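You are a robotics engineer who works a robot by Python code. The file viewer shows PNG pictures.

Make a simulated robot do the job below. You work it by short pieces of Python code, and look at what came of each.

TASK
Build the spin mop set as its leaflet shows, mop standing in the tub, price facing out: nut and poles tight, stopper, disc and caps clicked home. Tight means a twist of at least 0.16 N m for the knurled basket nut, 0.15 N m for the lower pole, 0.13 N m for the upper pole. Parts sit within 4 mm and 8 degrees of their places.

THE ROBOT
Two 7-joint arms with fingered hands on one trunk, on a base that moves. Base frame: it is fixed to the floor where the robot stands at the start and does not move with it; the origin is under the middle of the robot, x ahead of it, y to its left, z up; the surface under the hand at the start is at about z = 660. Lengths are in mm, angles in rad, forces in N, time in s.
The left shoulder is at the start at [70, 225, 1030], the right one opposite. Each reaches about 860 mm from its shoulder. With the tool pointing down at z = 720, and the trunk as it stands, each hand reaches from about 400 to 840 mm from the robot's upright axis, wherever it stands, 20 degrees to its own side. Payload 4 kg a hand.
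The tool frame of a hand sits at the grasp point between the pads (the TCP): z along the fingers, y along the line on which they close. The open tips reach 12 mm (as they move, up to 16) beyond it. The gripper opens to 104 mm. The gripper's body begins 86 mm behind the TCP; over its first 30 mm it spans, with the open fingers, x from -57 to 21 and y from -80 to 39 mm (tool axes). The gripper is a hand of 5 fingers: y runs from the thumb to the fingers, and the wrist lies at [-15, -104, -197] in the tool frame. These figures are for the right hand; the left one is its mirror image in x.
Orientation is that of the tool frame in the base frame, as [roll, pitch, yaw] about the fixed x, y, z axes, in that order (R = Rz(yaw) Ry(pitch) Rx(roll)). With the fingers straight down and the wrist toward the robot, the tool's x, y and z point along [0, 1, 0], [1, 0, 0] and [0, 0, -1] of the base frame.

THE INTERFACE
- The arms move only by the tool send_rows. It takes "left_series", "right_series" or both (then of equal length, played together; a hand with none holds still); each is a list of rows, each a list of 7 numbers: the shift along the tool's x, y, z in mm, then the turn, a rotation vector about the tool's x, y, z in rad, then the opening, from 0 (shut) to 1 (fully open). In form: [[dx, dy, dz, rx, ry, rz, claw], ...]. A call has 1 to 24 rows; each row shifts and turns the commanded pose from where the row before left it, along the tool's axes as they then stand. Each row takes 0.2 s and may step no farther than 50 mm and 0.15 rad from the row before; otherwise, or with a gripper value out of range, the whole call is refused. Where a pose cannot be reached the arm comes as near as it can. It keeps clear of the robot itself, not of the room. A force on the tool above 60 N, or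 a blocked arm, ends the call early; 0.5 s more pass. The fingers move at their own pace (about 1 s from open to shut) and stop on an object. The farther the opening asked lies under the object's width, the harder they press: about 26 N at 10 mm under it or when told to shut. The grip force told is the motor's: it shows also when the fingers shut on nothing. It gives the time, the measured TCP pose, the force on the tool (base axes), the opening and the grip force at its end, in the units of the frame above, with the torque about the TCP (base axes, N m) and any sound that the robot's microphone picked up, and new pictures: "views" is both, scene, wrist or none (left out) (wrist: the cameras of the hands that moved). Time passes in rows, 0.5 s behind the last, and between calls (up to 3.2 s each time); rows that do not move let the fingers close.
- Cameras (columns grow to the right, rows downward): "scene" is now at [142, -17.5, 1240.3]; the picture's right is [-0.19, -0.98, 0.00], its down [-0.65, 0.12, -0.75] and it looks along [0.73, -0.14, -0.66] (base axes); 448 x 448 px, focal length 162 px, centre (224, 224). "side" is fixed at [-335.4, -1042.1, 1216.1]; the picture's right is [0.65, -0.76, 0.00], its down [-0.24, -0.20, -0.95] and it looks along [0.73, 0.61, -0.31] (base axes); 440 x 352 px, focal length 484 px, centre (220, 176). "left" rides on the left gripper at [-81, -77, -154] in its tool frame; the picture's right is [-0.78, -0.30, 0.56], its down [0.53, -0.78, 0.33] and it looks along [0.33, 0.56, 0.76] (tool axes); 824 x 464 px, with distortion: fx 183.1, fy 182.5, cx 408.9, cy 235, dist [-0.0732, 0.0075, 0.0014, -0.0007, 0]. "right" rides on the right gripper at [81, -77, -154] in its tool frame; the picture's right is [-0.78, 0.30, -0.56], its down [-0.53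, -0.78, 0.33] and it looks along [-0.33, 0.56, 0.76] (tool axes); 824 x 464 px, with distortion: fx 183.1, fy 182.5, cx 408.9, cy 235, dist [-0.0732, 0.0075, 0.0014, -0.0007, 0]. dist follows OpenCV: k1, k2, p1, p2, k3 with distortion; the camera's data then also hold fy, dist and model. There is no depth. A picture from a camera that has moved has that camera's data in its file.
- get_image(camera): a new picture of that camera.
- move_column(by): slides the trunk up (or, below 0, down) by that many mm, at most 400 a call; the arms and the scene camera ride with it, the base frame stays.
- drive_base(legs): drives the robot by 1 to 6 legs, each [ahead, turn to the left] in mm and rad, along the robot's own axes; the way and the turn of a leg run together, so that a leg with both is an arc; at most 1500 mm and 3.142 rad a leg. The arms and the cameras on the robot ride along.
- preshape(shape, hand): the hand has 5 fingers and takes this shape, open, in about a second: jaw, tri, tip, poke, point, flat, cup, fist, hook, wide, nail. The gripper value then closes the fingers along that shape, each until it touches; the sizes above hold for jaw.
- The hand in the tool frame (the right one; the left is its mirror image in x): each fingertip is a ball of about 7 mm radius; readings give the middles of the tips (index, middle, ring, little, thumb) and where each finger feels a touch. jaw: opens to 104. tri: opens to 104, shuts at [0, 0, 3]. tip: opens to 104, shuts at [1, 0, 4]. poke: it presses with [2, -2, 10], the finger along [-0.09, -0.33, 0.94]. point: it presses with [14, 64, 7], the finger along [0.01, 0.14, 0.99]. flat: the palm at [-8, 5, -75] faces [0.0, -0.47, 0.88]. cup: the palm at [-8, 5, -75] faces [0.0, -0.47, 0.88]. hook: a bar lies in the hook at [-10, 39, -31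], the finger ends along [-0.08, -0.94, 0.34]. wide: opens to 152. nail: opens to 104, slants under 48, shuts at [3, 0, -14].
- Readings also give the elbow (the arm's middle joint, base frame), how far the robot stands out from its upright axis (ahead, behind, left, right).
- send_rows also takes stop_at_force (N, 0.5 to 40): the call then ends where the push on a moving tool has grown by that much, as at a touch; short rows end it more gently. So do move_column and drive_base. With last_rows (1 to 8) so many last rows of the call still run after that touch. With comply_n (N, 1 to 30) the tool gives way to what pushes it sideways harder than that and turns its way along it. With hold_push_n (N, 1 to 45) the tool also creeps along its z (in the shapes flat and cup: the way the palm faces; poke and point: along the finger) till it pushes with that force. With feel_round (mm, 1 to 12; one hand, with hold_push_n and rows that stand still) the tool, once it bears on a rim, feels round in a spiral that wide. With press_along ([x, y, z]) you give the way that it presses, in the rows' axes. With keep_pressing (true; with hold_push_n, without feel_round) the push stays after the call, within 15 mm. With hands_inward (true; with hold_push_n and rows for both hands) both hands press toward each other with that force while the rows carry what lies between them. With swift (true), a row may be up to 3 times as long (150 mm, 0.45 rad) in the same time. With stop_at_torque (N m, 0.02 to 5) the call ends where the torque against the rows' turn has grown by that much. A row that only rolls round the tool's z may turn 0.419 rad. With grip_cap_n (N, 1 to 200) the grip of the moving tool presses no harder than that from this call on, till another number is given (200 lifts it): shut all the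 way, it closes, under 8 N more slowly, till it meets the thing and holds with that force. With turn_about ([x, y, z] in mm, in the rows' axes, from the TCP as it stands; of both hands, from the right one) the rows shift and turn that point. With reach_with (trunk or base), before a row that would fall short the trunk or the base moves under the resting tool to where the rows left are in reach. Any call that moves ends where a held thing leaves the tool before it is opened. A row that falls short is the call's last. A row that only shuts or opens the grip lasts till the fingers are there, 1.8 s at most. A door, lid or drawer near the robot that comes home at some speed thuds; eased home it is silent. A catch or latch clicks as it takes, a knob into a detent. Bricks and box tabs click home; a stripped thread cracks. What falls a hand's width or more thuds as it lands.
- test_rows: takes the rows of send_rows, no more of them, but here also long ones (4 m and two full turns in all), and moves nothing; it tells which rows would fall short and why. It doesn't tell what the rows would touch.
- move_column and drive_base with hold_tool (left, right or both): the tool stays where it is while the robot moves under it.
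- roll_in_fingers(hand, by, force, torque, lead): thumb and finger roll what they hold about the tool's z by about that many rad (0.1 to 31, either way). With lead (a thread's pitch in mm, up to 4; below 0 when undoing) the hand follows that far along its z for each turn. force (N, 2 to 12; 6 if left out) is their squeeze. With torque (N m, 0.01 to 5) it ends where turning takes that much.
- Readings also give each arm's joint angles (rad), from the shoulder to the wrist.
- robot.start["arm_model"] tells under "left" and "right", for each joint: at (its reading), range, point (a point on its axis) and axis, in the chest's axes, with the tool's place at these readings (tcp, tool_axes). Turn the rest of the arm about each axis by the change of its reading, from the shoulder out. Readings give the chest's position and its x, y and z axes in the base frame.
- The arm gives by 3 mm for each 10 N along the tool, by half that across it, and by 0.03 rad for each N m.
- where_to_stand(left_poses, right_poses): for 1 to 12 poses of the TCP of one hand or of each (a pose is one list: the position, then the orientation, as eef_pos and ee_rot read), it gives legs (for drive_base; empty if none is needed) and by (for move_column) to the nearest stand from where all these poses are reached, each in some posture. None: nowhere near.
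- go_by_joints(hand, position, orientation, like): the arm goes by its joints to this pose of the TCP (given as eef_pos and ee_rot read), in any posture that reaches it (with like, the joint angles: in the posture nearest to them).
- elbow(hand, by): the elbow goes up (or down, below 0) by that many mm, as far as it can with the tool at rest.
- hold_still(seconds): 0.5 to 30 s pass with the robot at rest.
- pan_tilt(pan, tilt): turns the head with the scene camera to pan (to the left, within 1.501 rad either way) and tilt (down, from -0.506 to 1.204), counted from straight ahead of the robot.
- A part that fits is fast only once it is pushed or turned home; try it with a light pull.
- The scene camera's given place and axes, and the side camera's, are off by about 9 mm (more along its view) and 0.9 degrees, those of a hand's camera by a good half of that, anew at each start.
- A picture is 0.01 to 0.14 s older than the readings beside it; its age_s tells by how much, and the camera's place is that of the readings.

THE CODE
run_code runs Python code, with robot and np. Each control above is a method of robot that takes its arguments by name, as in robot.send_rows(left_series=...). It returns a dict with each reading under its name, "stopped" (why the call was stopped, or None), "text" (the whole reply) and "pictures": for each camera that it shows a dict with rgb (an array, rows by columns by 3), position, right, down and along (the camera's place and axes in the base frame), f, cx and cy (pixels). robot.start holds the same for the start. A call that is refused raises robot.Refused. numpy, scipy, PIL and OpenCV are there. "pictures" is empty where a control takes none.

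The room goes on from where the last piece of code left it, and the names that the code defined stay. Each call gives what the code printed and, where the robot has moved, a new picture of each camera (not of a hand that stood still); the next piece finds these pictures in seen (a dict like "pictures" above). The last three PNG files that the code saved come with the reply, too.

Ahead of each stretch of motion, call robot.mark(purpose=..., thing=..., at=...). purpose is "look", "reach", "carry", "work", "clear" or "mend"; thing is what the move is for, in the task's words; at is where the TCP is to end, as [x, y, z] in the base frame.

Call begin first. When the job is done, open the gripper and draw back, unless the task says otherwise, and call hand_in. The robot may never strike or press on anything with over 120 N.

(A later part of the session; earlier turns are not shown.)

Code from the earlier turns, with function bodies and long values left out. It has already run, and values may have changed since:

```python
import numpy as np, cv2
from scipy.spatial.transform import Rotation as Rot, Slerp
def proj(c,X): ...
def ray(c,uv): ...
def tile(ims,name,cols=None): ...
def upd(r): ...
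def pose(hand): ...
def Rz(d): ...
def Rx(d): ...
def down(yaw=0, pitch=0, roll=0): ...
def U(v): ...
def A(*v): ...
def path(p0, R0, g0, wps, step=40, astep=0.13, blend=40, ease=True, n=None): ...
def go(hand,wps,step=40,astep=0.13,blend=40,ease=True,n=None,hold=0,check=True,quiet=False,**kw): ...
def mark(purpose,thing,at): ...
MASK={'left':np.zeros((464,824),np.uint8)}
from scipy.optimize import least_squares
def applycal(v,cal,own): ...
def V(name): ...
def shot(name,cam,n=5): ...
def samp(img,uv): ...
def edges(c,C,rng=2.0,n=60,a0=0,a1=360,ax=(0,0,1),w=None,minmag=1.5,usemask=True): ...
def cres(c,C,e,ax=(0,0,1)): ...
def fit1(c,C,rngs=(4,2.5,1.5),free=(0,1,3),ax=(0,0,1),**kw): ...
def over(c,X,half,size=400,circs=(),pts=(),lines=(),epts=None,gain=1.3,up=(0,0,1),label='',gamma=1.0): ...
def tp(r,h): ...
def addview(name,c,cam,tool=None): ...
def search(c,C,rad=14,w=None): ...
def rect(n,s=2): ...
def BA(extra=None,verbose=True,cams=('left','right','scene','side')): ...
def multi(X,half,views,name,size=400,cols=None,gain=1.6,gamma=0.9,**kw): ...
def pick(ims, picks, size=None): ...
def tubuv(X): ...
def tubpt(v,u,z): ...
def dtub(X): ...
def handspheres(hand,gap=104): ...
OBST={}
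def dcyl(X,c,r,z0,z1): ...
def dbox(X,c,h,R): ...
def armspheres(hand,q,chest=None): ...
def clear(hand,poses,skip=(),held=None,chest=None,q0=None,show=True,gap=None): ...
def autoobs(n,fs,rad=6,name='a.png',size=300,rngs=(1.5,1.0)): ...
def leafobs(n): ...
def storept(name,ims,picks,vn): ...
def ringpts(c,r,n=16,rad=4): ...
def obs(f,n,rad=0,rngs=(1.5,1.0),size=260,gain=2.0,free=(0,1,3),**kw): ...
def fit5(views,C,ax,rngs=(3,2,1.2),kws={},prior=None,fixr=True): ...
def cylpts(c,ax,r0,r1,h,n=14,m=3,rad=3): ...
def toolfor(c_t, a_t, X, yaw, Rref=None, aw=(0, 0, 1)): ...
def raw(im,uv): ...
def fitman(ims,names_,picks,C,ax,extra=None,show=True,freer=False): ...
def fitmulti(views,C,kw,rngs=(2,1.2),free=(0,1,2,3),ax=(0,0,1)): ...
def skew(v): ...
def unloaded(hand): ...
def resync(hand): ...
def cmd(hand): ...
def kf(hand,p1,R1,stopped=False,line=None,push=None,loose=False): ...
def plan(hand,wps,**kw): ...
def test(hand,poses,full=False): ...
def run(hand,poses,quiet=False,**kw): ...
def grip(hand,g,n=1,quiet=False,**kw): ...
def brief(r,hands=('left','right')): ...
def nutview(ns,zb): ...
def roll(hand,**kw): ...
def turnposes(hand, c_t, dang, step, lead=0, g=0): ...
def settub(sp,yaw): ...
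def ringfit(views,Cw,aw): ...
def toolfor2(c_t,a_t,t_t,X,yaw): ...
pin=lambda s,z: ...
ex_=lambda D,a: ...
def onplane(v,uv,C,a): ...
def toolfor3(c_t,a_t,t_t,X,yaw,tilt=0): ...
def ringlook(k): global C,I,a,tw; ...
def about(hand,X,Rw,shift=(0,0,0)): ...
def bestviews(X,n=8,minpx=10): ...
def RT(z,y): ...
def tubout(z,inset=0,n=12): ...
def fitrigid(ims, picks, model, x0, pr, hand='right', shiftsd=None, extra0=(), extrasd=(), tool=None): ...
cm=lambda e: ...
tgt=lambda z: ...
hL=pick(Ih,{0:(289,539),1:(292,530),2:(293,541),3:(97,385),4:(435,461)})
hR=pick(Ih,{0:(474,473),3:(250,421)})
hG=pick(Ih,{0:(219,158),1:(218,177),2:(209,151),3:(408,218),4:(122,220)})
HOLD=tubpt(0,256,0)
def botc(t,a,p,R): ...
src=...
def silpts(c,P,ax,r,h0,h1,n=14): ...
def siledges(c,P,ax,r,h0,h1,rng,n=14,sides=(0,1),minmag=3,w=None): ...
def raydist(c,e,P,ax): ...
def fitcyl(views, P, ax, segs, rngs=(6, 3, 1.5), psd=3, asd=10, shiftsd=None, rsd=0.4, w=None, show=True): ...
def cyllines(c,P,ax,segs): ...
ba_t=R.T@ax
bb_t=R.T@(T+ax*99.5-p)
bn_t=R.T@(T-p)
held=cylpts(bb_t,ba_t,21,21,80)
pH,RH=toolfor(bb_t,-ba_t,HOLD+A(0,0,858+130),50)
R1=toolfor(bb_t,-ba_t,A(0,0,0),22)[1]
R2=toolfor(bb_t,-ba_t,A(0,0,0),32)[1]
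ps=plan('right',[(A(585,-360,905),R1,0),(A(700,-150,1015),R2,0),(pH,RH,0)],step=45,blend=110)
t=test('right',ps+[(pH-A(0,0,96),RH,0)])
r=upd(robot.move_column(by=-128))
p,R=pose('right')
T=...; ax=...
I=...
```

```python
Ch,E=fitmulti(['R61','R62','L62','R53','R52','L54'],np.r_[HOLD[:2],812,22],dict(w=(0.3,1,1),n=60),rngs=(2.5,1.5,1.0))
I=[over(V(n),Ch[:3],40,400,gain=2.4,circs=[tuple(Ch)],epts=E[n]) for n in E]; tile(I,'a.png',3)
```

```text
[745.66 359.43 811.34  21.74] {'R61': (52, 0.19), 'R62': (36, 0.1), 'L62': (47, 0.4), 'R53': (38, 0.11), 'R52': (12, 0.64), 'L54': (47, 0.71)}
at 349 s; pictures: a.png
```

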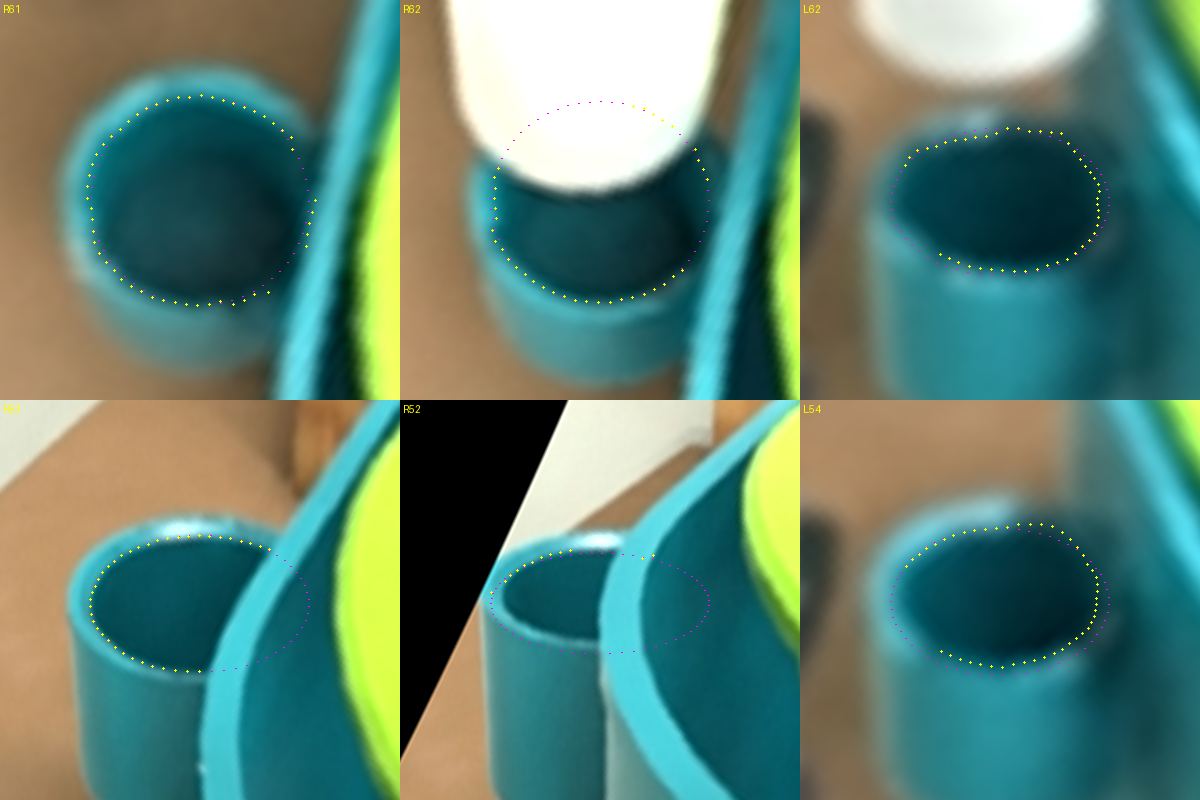

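```python
p,R=pose('right'); ba_t=R.T@ax; bb_t=R.T@(T+ax*98.5-p)+R.T@A(0,-0.5,0); bn_t=R.T@(T-p)
HOLD=A(745.7,359.5,0); Rc0=cmd('right')[1]
tg=lambda z: toolfor(bb_t,-ba_t,HOLD+A(0,0,z),0,Rref=Rc0)+(0,)
ps=[tg(z) for z in (855,845,835,826,820,816,813,810,807,804,801)]
r=run('right',ps,stop_at_force=2.5)
shot('R63','right'); shot('L63','left')
p,R=pose('right'); print(p+R@bb_t)
I=[over(V(n),p-A(0,0,70),75,600,gain=1.5,lines=cyllines(V(n),p+R@bn_t,R@ba_t,[(21.3,20,99)]),circs=[tuple(p+R@bb_t)+(21.3,R@ba_t)]) for n in ['R63','L63']]; tile(I,'a.png')
```

```text
| right joints allow a turn about the tool's z of: [0.524, -0.698]
right p [745.1, 357.8, 901.3] z [0.122, 0.012, -0.992] yaw 50.1 F [0.1, -0.2, -1.7] T [0.01, 0.02, 0.02] gap 13.7 gf 16.1
    q [1.433, -0.225, -1.517, 0.822, 0.97, -0.927, 0.564] t 352.4 chest z 1143.6 touch [[7.1, 9.9, 3.3], [-7.4, 10.6, 3.9], None, None, [-1.0, -10.0, 2.7]]
    cmd [745.27 359.37 902.64]
[745.84 356.41 798.96]
at 352 s; pictures: scene, right, side, a.png
```

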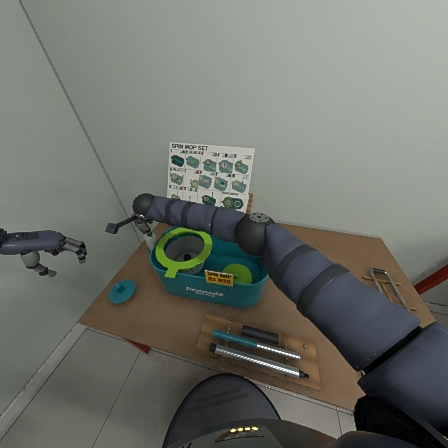

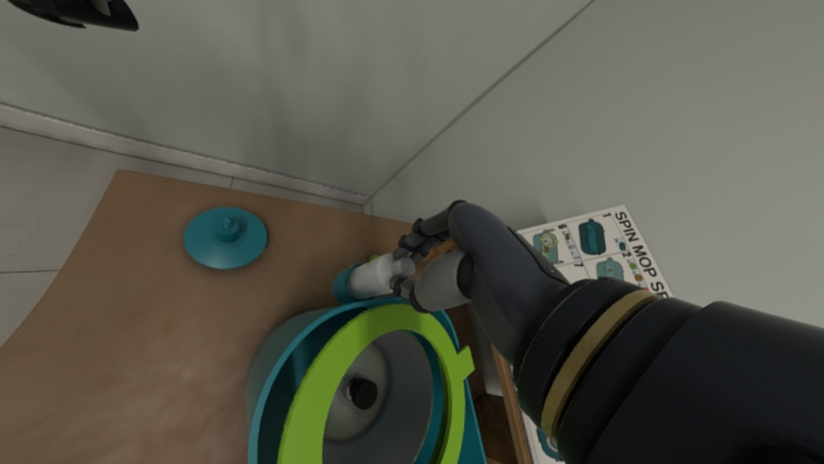

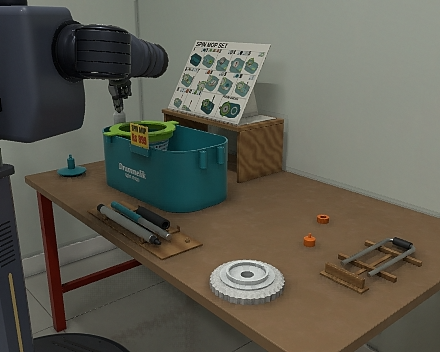

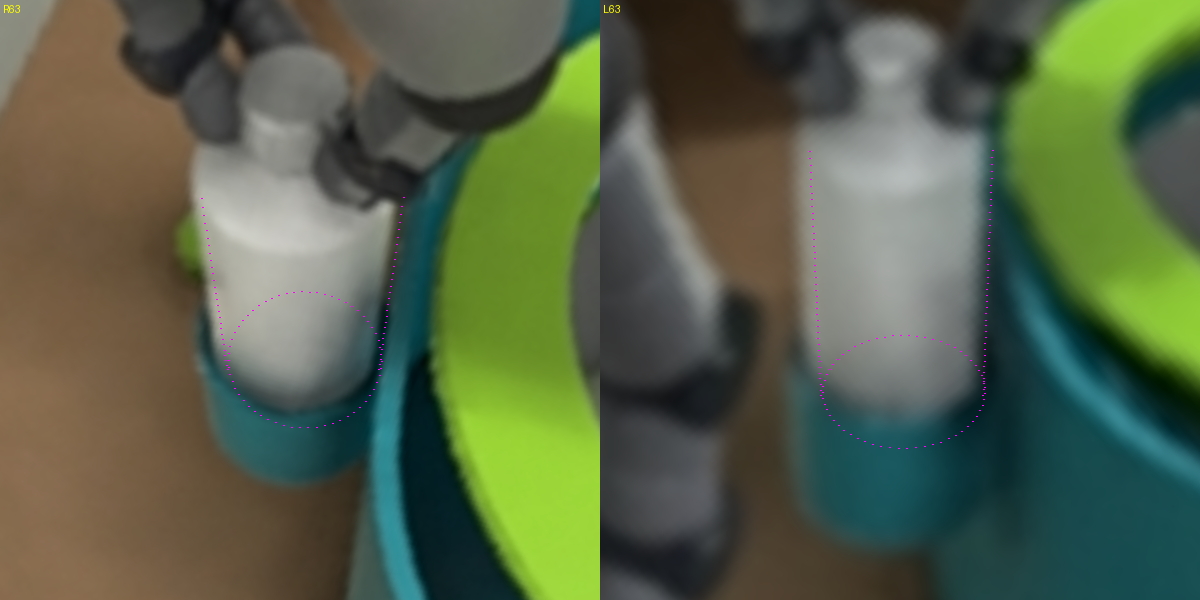

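```python
p,R=cmd('right')
r=run('right',[(p-A(0,0,z),R,0) for z in (5,10,15,20,24,27,30,32,34,36,38,40,42,44)],stop_at_force=2.5)
p,R=cmd('right'); print(p+R@bb_t)
shot('R64','right'); shot('L64','left')
I=[over(V(n),p-A(0,0,50),75,600,gain=1.5) for n in ['R64','L64']]; tile(I,'a.png')
```

```text
| right joints allow a turn about the tool's z of: [0.349, -0.524]
  | stopped in row 7 (right hand): the force on the tool changed by as much as was asked; the commanded pose now lies on the row's line, as far along as the tool got
right p [744.4, 359.3, 878.2] z [0.126, 0.013, -0.992] yaw 50.1 F [-0.2, -0.4, 1.2] T [0.0, -0.03, -0.02] gap 13.8 gf 16.3
    q [1.393, -0.236, -1.527, 0.798, 0.937, -0.892, 0.569] t 354.3 chest z 1143.6 touch [[6.2, 9.9, 4.1], [-4.6, 11.2, 6.7], None, None, [-0.2, -9.2, 3.0]]
    cmd [744.75 359.31 878.2 ]
[745.5  358.11 775.86]
at 354 s; pictures: scene, right, side, a.png
```

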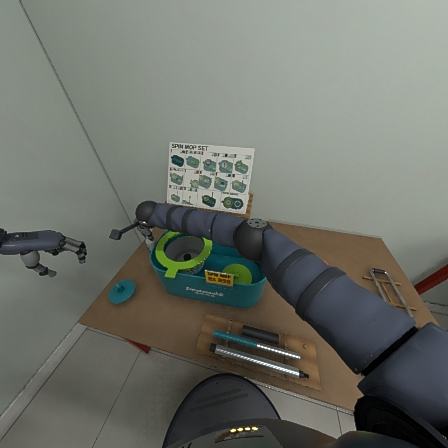

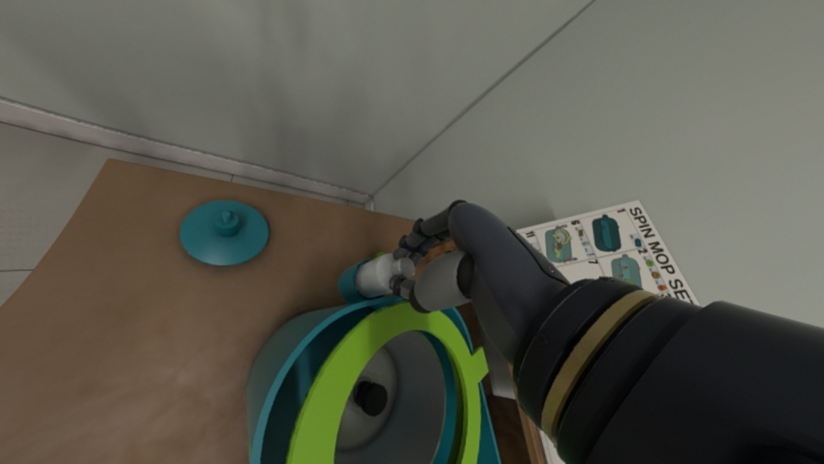

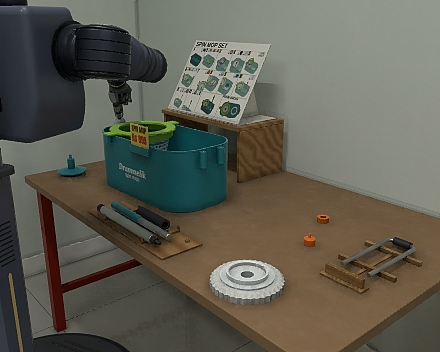

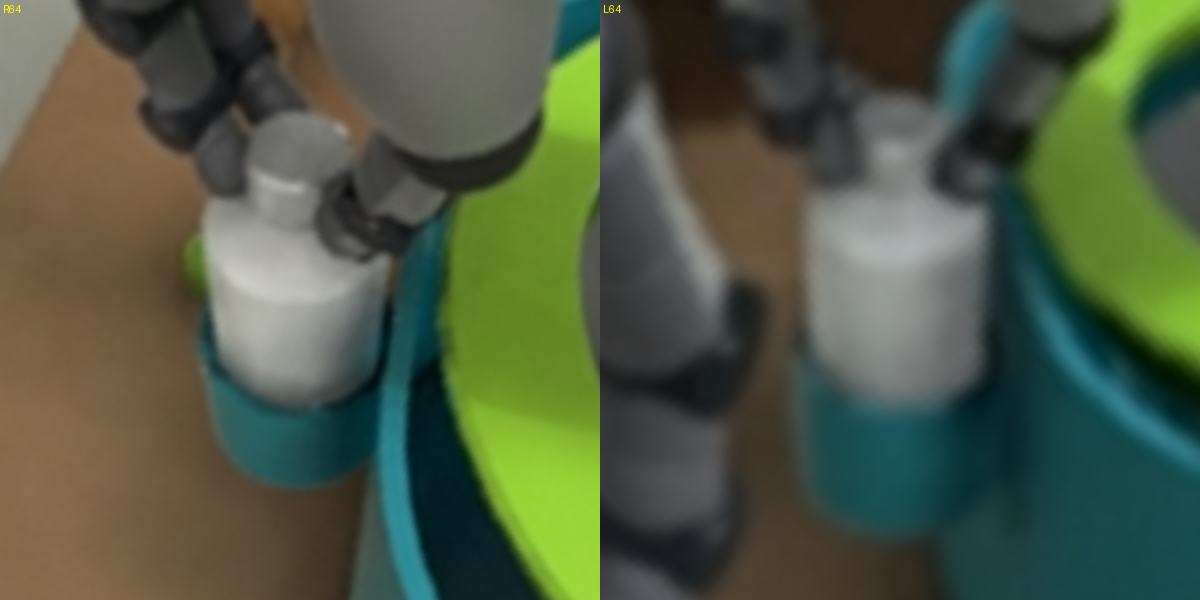

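```python
I=[over(V(n),HOLD+A(0,0,790),45,450,gain=2.0,circs=[(HOLD[0],HOLD[1],z,25.5) for z in (813,772,762)]) for n in ['R53','R52','L64','R64']]; tile(I,'a.png',4)
print(bestviews(A(690,-132,845),14))
hs=[tuple(tubpt(v,-241,845))+(10.5,) for v in (-35,35)]
Is=multi(A(690,-132,830),65,['R59','R60','D60','S60','S54','S59','L62','L57'],'b.png',size=450,cols=4,gain=2.0,circs=hs)
```

```text
[('L6', np.float64(1.29)), ('R46', np.float64(1.0)), ('R45', np.float64(0.89)), ('R27', np.float64(0.88)), ('R44', np.float64(0.85)), ('L15', np.float64(0.85)), ('L0', np.float64(0.83)), ('L1', np.float64(0.8)), ('R26', np.float64(0.77)), ('L14', np.float64(0.73)), ('L5', np.float64(0.66)), ('R59', np.float64(0.62)), ('R60', np.float64(0.61)), ('R47', np.float64(0.6))]
at 354 s; pictures: a.png, b.png
```

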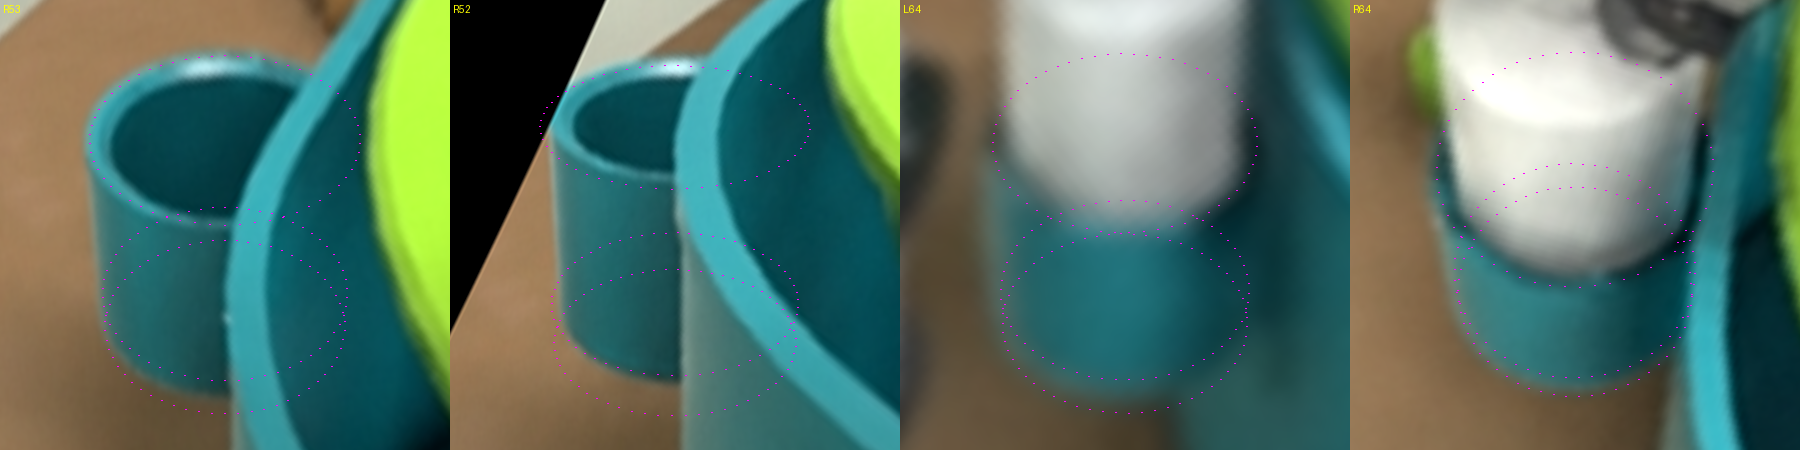

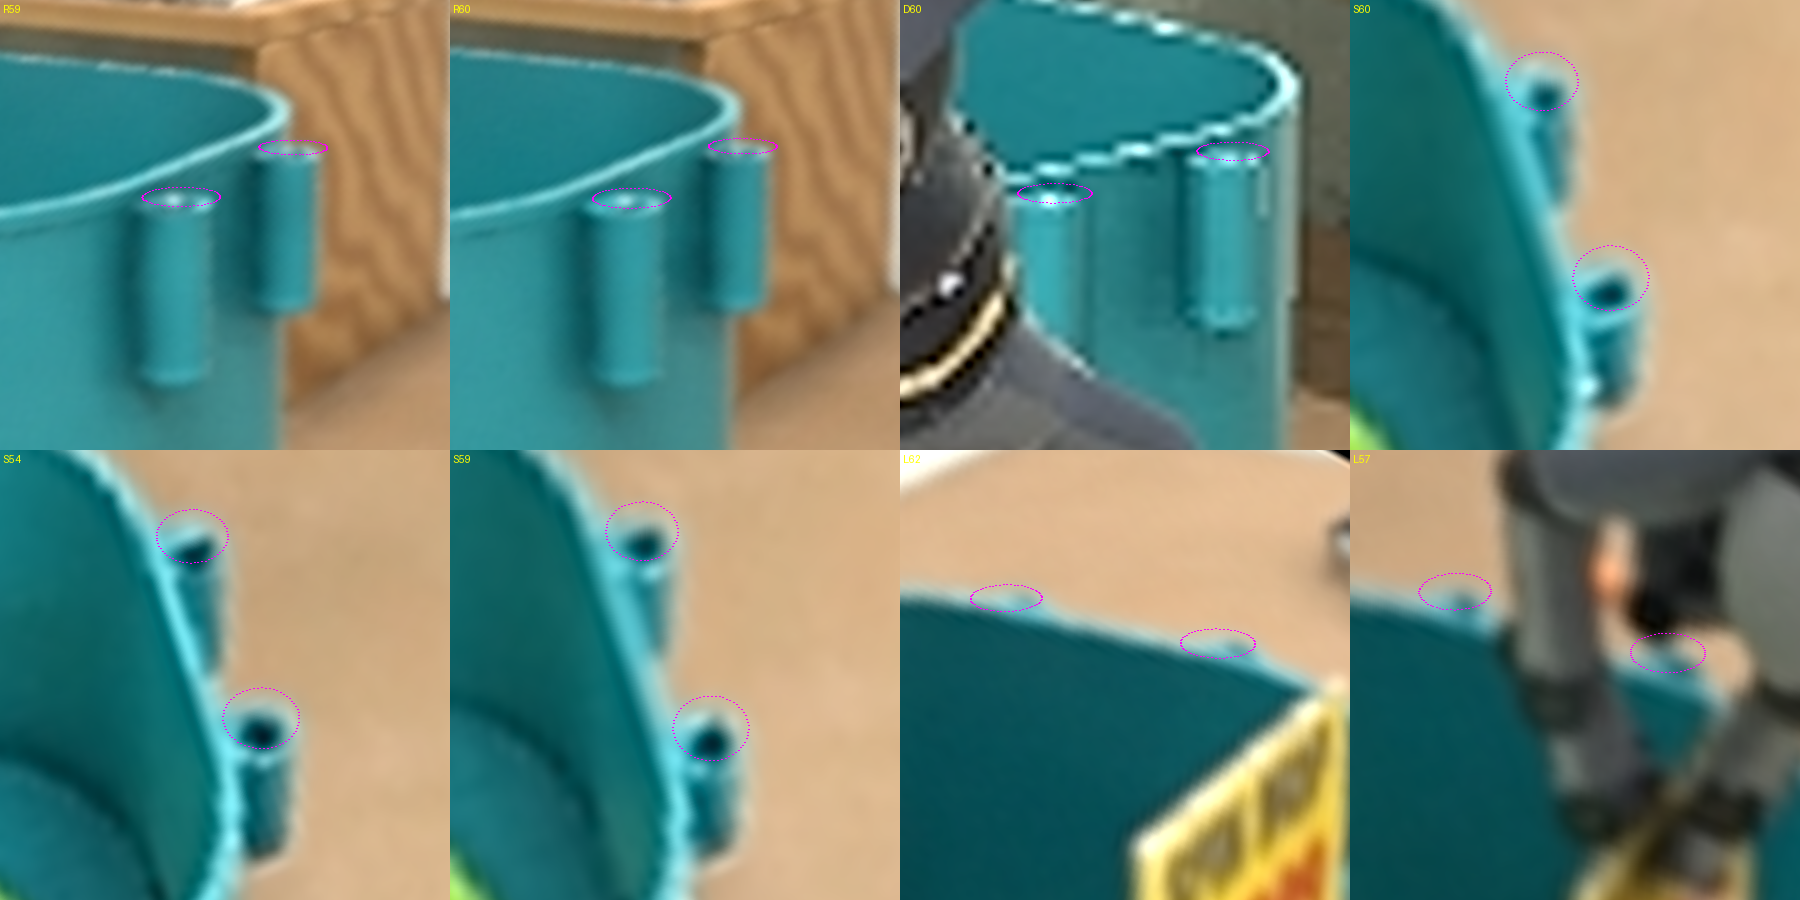

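```python
sN=pick(Is,{0:(175,203),1:(176,204),2:(148,200),3:(259,292),4:(260,283),5:(258,292)}); sF=pick(Is,{0:(289,153),1:(288,152),2:(325,159),3:(193,95),4:(193,101),5:(193,95)})
print(sN,tubuv(sN[0]),sF,tubuv(sF[0]),np.linalg.norm(sN[0]-sF[0]),sep='\n')
hE=(hL[0]+hR[0])/2; hd=U((hG[0]-hE)*A(1,1,0)); hyaw=np.degrees(np.arctan2(hd[1],hd[0])); print(hE,hyaw)
OBST['bottle']=lambda X: np.minimum(dcyl(X,HOLD,21.5,775,855),dcyl(X,HOLD,12,775,882))
hP=hE+hd*115; hP[2]=0; Rh=down(hyaw-90)
p,R=cmd('right')
ps0=[(p,R,0.25),(p,R,0.36),(p+A(0,0,10),R,0.42)]
ps1=path(p+A(0,0,10),R,0.42,[(p+A(0,0,70),R,0.45),(A(780,60,975),down(10),0.6),(A(790,-330,900),down(-45),0.85),(hP+A(4,25,790),down(hyaw-85),1.0),(hP+A(0,0,735),Rh,1.0)],step=46,astep=0.13,blend=90)
print(len(ps1),test('right',ps0+ps1+[(hP+A(0,0,679),Rh,1)])); clear('right',ps0+ps1)
```

```text
(array([ 658.57, -129.85,  843.23]), [2.634512566278392, 3.361299185517669, 2.60920222109008, 2.4893232286167306, 3.1410622972994684, 2.8618860536046546])
[[ -37.64 -240.08  843.23]]
(array([ 727.42, -137.59,  843.3 ]), [2.536226512654926, 1.9924938677488881, 1.5581748340914119, 1.3856976420886478, 2.787455908541485, 1.4904992488051574])
[[  31.64 -240.69  843.3 ]]
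69.28791424028334
[ 596.47 -645.99  674.7 ] -9.173931999580509
26 every row is in reach
n 29 ikerr 0.1 margin 0.16 qend [ 1.02  1.3  -1.63  0.88  1.12 -1.1   1.86] | hand-bottle 0@0#32, hand-ring 15@1#32, hand-tub 16@1#32, hand-handle 39@28#0, hand-holder 52@1#32
at 354 s; pictures: scene, side
```

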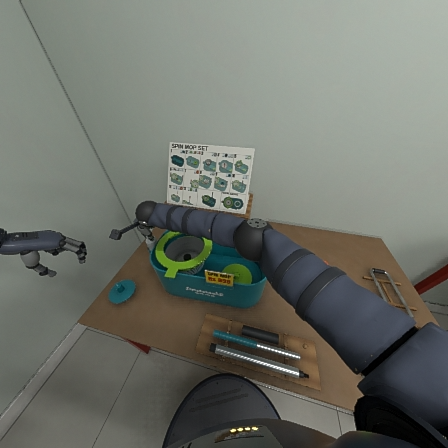

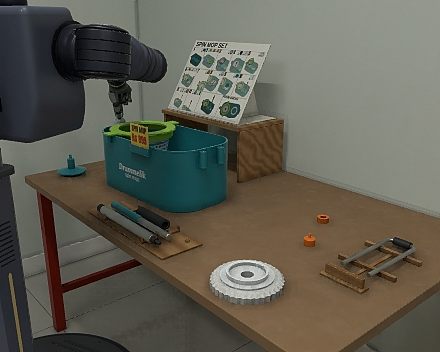

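```python
SK=(sN[0]+sF[0])/2; sv=U((sF[0]-sN[0])*A(1,1,0)); su=np.cross([0,0,1],sv); Rs=RT(su,sv); print(SK,np.degrees(np.arctan2(sv[1],sv[0])))
def slerpR(Ra,Rb,s): return Ra@Rot.from_rotvec(Rot.from_matrix(Ra.T@Rb).as_rotvec()*s).as_matrix()
ps2=path(hP+A(0,0,679),Rh,0,[(hP+A(0,0,740),Rh,0),(A(730,-470,900),slerpR(Rh,Rs,0.5),0),(SK+A(0,-25,150),Rs,0),(SK+A(0,0,130),Rs,0),(SK+A(0,0,68),Rs,0)],step=100,astep=0.3,blend=60)
print(len(ps2),test('right',ps1[1::3]+[(hP+A(0,0,735),Rh,1),(hP+A(0,0,679),Rh,1)]+ps2))
mark('clear','bottle',p+A(0,0,70))
r=run('right',ps0+ps1[:2],quiet=True)
mark('reach','handle',hP+A(0,0,679))
r=run('right',ps1[2:])
shot('R65','right'); shot('D65','side'); shot('S65','scene'); shot('L65','left')
hl=[[hL[0],hL[0]+hd*185],[hR[0],hR[0]+hd*185]]
Ih=multi(hP+A(0,0,680),125,['R65','D65','S65'],None,size=600,gain=1.4,lines=hl)
tile(Ih+multi(HOLD+A(0,0,830),70,['L65','S65','D65'],None,size=600,gain=1.5,circs=[(HOLD[0],HOLD[1],881,11.3),(HOLD[0],HOLD[1],855,21.3)]),'a.png',3)
```

```text
[ 693.   -133.72  843.26] -6.411298296022404
10 every row is in reach
  | right joints allow a turn about the tool's z of: [0.349, -1.047]
right p [709.7, -663.8, 735.9] z [0.001, -0.001, -1.0] yaw -98.8 F [-0.1, 0.0, 0.1] T [-0.01, 0.02, 0.01] gap 99.1 gf 0.1
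    q [1.009, 1.307, -1.613, 0.894, 1.11, -1.108, 1.869] t 362.4 chest z 1143.9
    cmd [ 710.4  -664.32  735.53]
at 362 s; pictures: scene, right, side, a.png
```

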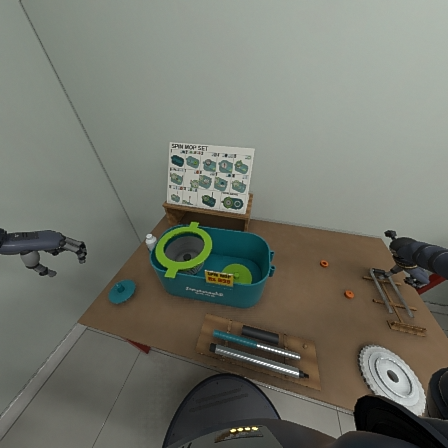

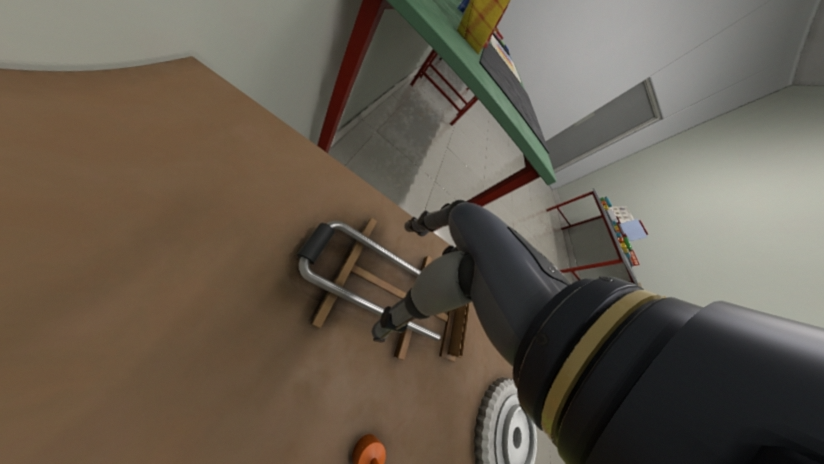

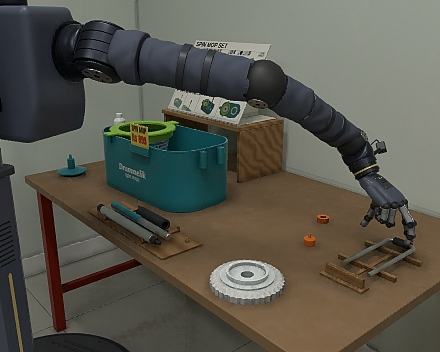

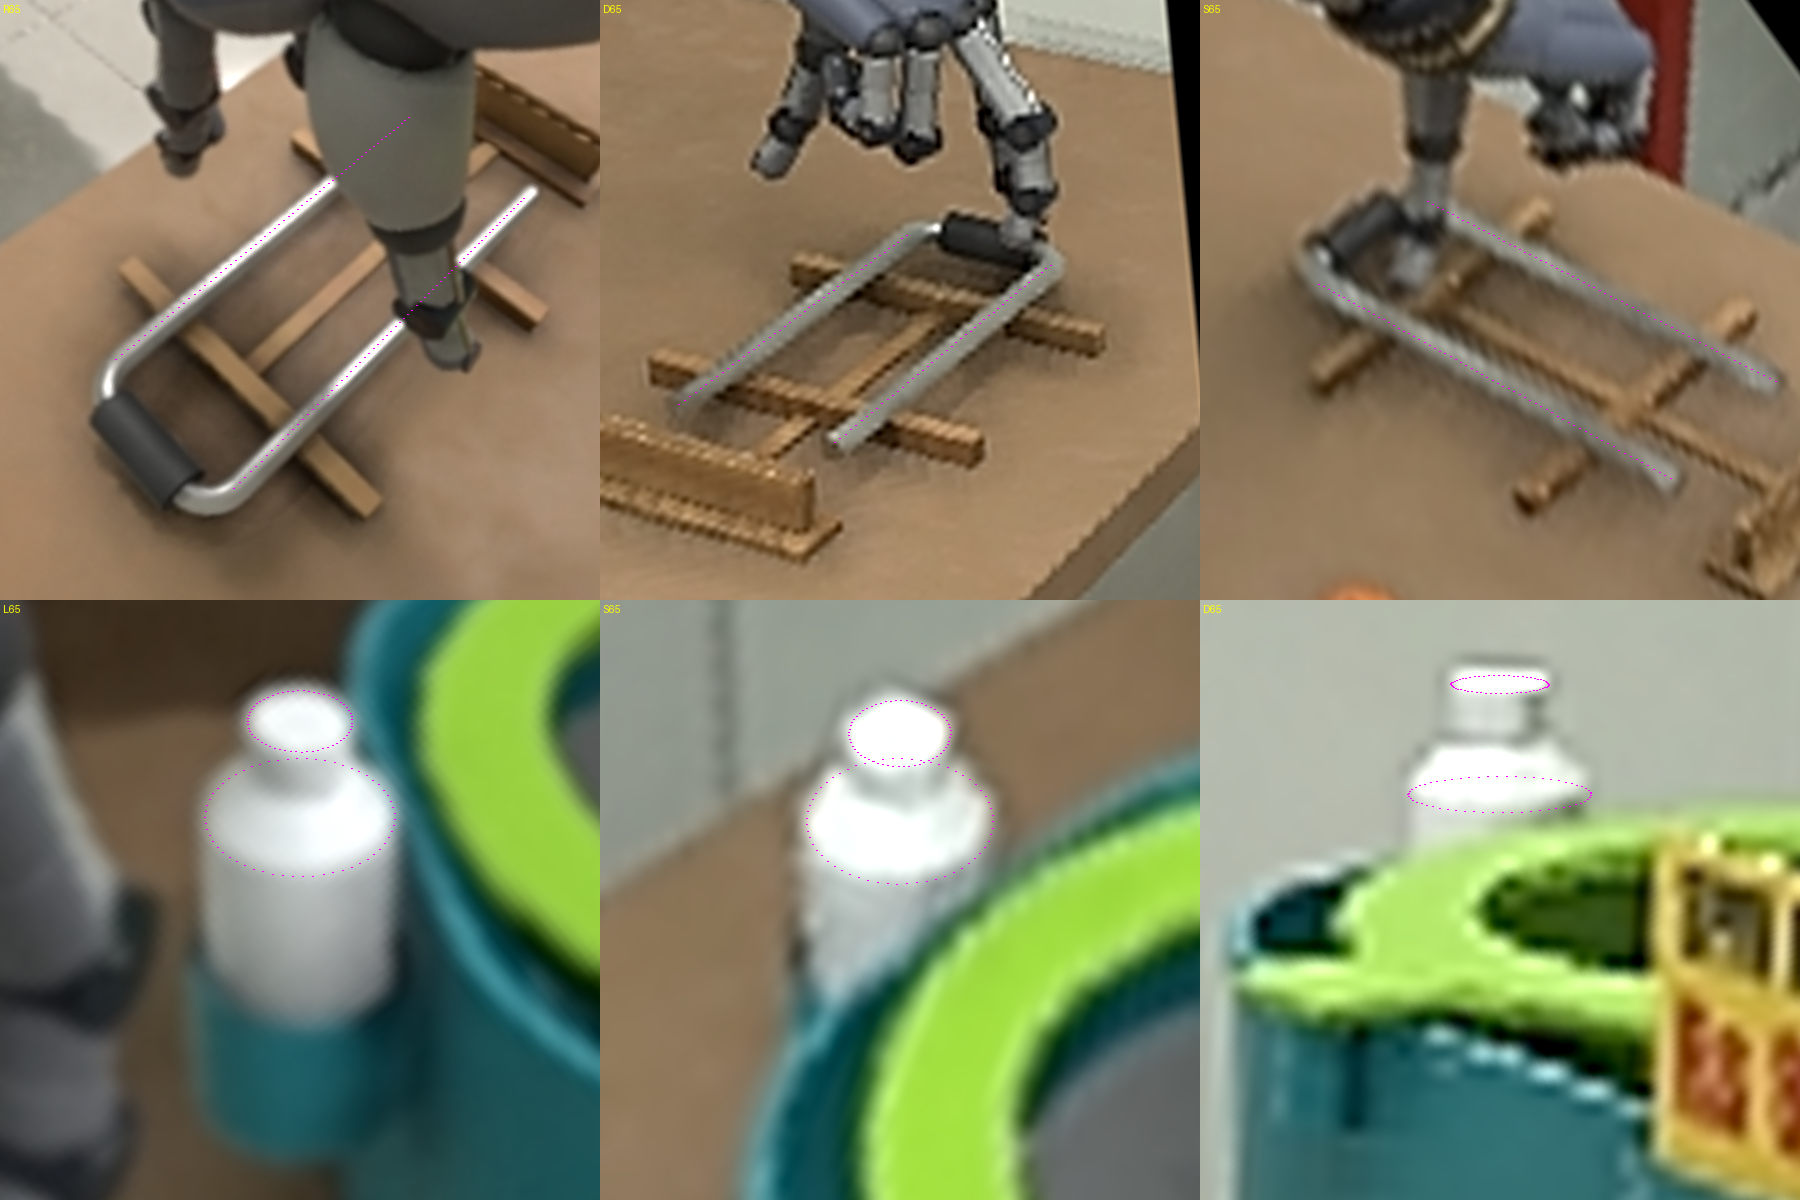

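```python
L1,a1=fitcyl(['R65','R54','R55','D65'],hL[0]+hd*115+A(0,0,1.5),hd,{'R65':[(5.3,-8,60),(5.3,-110,-55)],'R54':[(5.3,-110,55)],'R55':[(5.3,-110,55)],'D65':[(5.3,-105,55)]},rngs=(3,2,1.2),asd=1)
L2,a2=fitcyl(['R65','R54','D65'],hR[0]+hd*115,hd,{'R65':[(5.3,-15,60)],'R54':[(5.3,-110,-90),(5.3,0,50)],'D65':[(5.3,-105,55)]},rngs=(3,2,1.2),asd=1)
print((L1+L2)/2,np.linalg.norm(L1-L2),hP)
```

```text
cyl [ 715.67 -629.24  672.97] [0.987, -0.16, -0.001] sd [2.02 0.66 0.3  0.12] shifts [[0.2, 1.1, -0.3, -0.9], [-0.1, -0.7, 0.1, -0.4], [-0.1, -0.4, 0.1, -0.3], [-0.0, -0.1, -0.2, -0.5]] {('R65', 0): (27, 0.13), ('R54', 0): (28, 0.08), ('R55', 0): (28, 0.07), ('D65', 0): (28, 0.12)}
cyl [ 704.38 -699.03  673.16] [0.987, -0.161, -0.001] sd [1.74 1.06 0.24 0.15] shifts [[0.1, 0.6, -0.4, -0.7], [-0.1, -0.6, 0.2, -0.3], [0.0, 0.1, 0.0, -0.4]] {('R65', 0): (23, 0.11), ('R54', 0): (28, 0.07), ('R54', 1): (11, 0.2), ('D65', 0): (28, 0.1)}
[ 710.02 -664.13  673.06] 70.69260731949149 [ 709.99 -664.32    0.  ]
at 362 s; pictures: none, as the robot has not moved
```

```python
X=A(710.0,-664.2,675.7)
r=go('right',[(X+A(0,0,10),Rh,0.95)],step=25,quiet=True)
r=go('right',[(X,Rh,0.92)],step=4,ease=False,stop_at_force=3)
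r=grip('right',0.6,grip_cap_n=22); print(r['right_fingertips'])
p0h,R0h=pose('right')
shot('R66','right'); shot('D66','side')
Ih=multi(hP+A(0,0,690),90,['R66','D66'],'a.png',size=700,gain=1.4)
```

```text
| right joints allow a turn about the tool's z of: [0.175, -0.873]
right p [711.0, -664.2, 675.1] z [-0.001, -0.0, -1.0] yaw -98.8 F [-0.2, 0.6, 1.2] T [-0.02, -0.01, -0.03] gap 94.7 gf 0.1
    q [0.878, 1.143, -1.599, 0.648, 1.18, -0.979, 1.834] t 364.4 chest z 1143.9
    cmd [ 710.49 -664.19  675.47]
  | right joints allow a turn about the tool's z of: [0.175, -0.873]
right p [710.3, -665.1, 675.6] z [0.001, -0.001, -1.0] yaw -98.8 F [0.4, -1.1, -0.1] T [0.02, -0.06, -0.05] gap 65.1 gf 15.5
    q [0.878, 1.145, -1.599, 0.649, 1.18, -0.977, 1.836] t 365.7 chest z 1143.9 mean force [-0.16, -0.12, 0.27] touch [[9.6, 42.0, -8.9], [-8.0, 39.9, -8.5], None, None, [-0.9, -36.1, -3.9]]
    cmd [ 710.5  -664.41  675.53]
[[8.8, 42.2, 4.7], [-8.2, 36.5, 3.0], [-25.3, -7.5, -61.3], [-34.4, -8.2, -66.5], [0.3, -39.9, 2.7]]
at 366 s; pictures: scene, right, side, a.png
```

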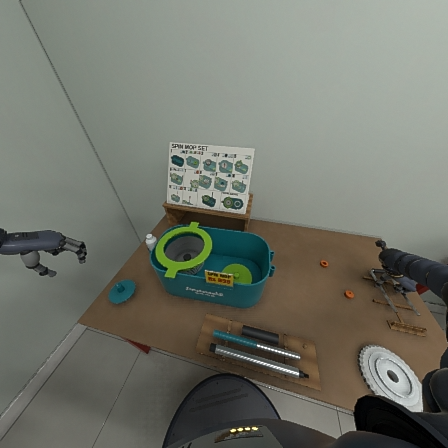

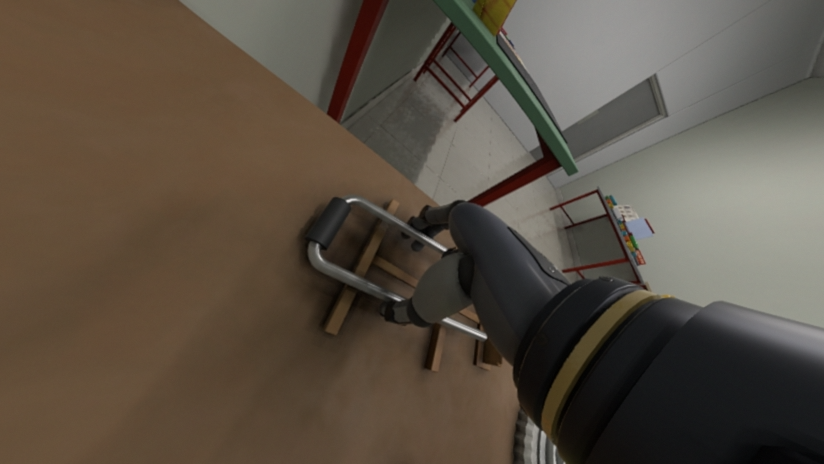

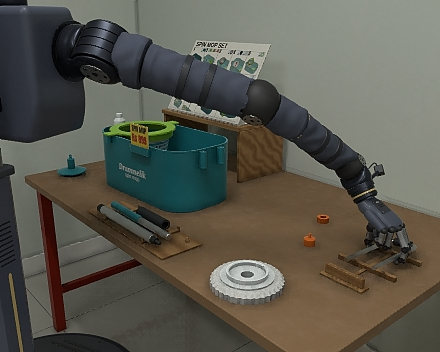

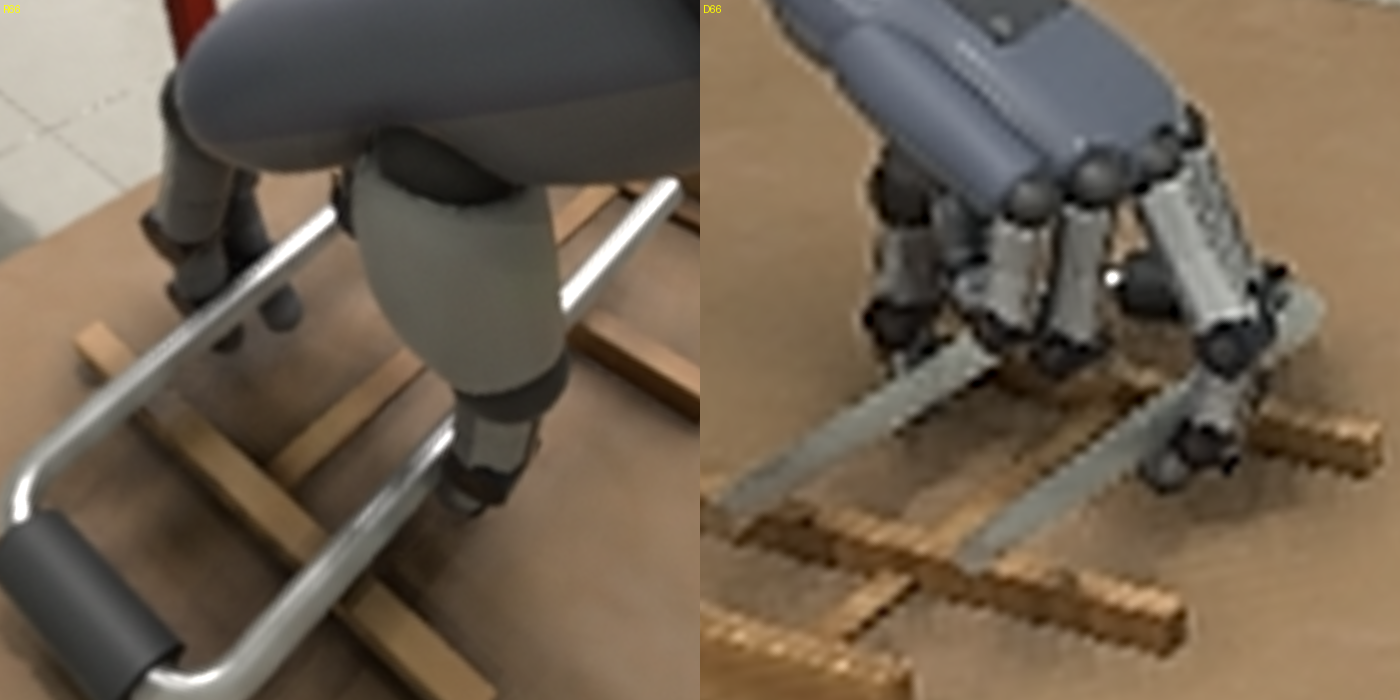

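```python
p,R=cmd('right')
mark('carry','handle',SK+A(0,-12,70))
r=run('right',[(p+A(0,0,z),R,0.55) for z in (6,20,42,66)]); print(r['right_fingertips'])
shot('R67','right'); shot('D67','side'); shot('S67','scene')
p,R=pose('right')
def hmodel(e=(115,196,35.2)): return {'EN':A(-e[0],-e[2],0),'EF':A(-e[0],e[2],0),'G':A(e[1]-e[0],0,0),'G1':A(e[1]-e[0],-20,0),'G2':A(e[1]-e[0],20,0),'TN':A(65,-e[2],0),'TF':A(65,e[2],0)}
def hlines(t,Q,p,R): 
    M=hmodel(); return [[p+R@(t+Q@M[k]) for k in ('EN','TN','G1','G2','TF','EF')]]
th,Qh=A(0,2,-10),Rx(-4)
Ih=multi(p+R@A(-15,0,-10),125,['R67','D67','S67'],'a.png',size=600,gain=1.4,lines=hlines(th,Qh,p,R))
```

```text
| right joints allow a turn about the tool's z of: [0.524, -1.047]
right p [711.7, -664.7, 741.3] z [-0.001, -0.002, -1.0] yaw -98.8 F [0.1, 0.9, -0.7] T [-0.02, 0.02, 0.01] gap 64.1 gf 16.1
    q [0.993, 1.314, -1.56, 0.899, 1.089, -1.129, 1.855] t 367.0 chest z 1143.8 touch [[10.4, 42.9, -8.1], [-7.7, 43.6, -11.3], None, None, [-0.3, -36.2, -3.5]]
    cmd [ 710.66 -664.43  741.53]
[[9.4, 44.2, 3.1], [-9.2, 36.2, 3.9], [-26.3, -3.7, -66.3], [-37.4, -5.3, -70.7], [0.3, -39.9, 2.7]]
at 367 s; pictures: scene, right, side, a.png
```

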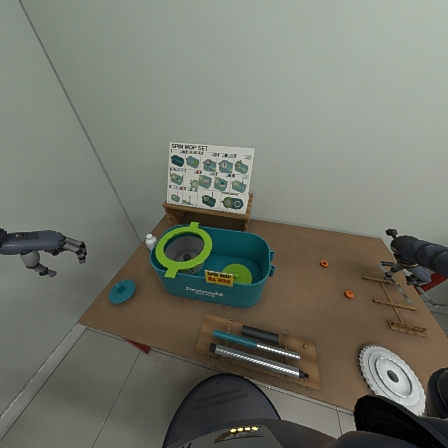

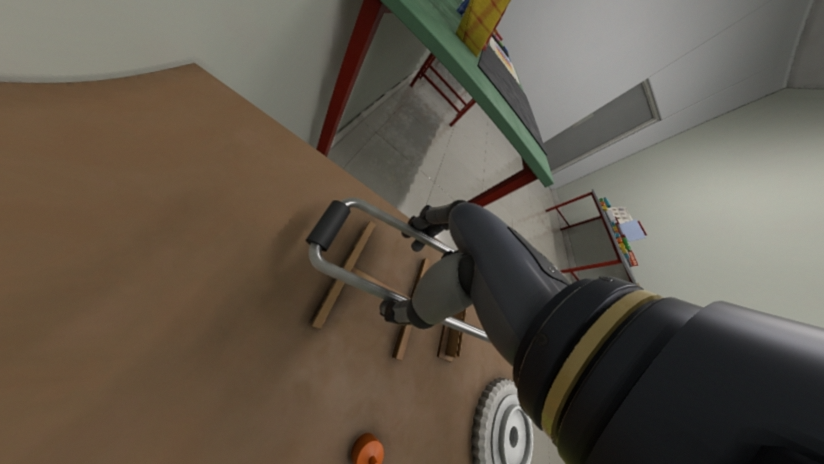

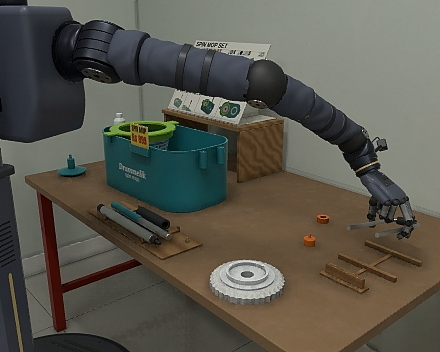

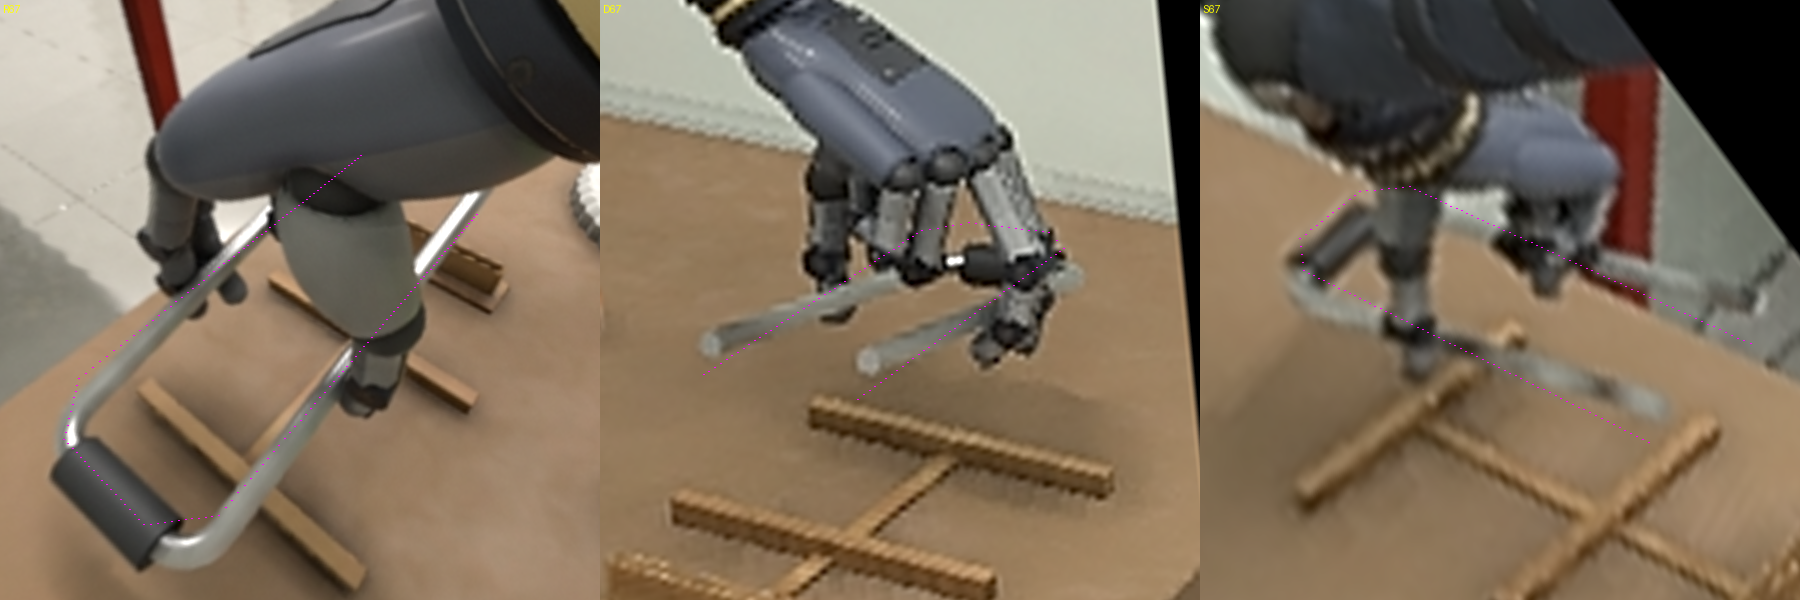

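```python
hm=lambda e: hmodel((115,e[0],35.2))
th,Qh,eh=fitrigid(Ih,{0:{'G1':(163,541,1.5),'G2':(72,455,1.5)},1:{'EN':(110,344),'EF':(268,361),'G1':(362,262,1.5)},2:{'EN':(466,407,2),'EF':(556,300,2),'G':(140,240,2)}},hm,[0,2,-10,-4,-8,0],[3,3,3,5,10,4],shiftsd={0:0.7,1:2,2:3},extra0=[196],extrasd=[1.5])
def htool(z,du=0,dv=0):
    R=Rs@Qh.T; return SK+su*du+sv*dv+A(0,0,z-SK[2])-R@(th+Qh@A(-115,0,0)),R
held=np.array([list(th+Qh@A(x,y,0))+[6] for x in np.linspace(-113,80,8) for y in (-35,0,35) if y or x>70])
OBST['handle']=lambda X: dbox(X,A(700,-665,665),A(65,65,5),Rz(-9.3))
p,R=cmd('right'); pe,Re=htool(858,-4)
ps=plan('right',[(A(725,-590,840),slerpR(R,Re,0.2),0.55),(A(730,-400,950),slerpR(R,Re,0.62),0.55),(pe+A(0,-40,22),slerpR(R,Re,0.97),0.55),(pe,Re,0.55)],step=40,astep=0.11,blend=70)
print(len(ps),test('right',ps+[htool(797)+(0.55,)])); clear('right',ps+[htool(797)+(0.55,)],held=held,gap=70); clear('right',ps,held=held,gap=70); print(pe,Re)
```

```text
pose [ 0.51  2.9  -8.73 -5.85 -9.02 -1.85] extra [196.1] sd [1.56 1.44 2.1  0.95 0.59 0.44 1.24] shifts [ 0.22 -0.02  0.1  -0.67  0.39 -2.12 -2.67 -1.6   0.23] cost 5.1
22 every row is in reach
n 23 ikerr 97.0 margin 0.03 qend [ 2.1   1.8  -2.54  2.17  2.83 -0.13 -0.01] | held-hsock -14@22#1, held-tub 3@22#0, hand-hsock 7@22#26, hand-tub 9@22#24
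n 22 ikerr 67.9 margin 0.03 qend [ 2.21  1.88 -2.54  2.2   2.83 -0.17  0.02] | held-hsock 8@21#0, held-tub 11@21#0
[ 689.74 -128.98  973.95] [[ 0.02  1.    0.01]
 [-0.16 -0.01  0.99]
 [ 0.99 -0.02  0.16]]
at 367 s; pictures: scene, side
```

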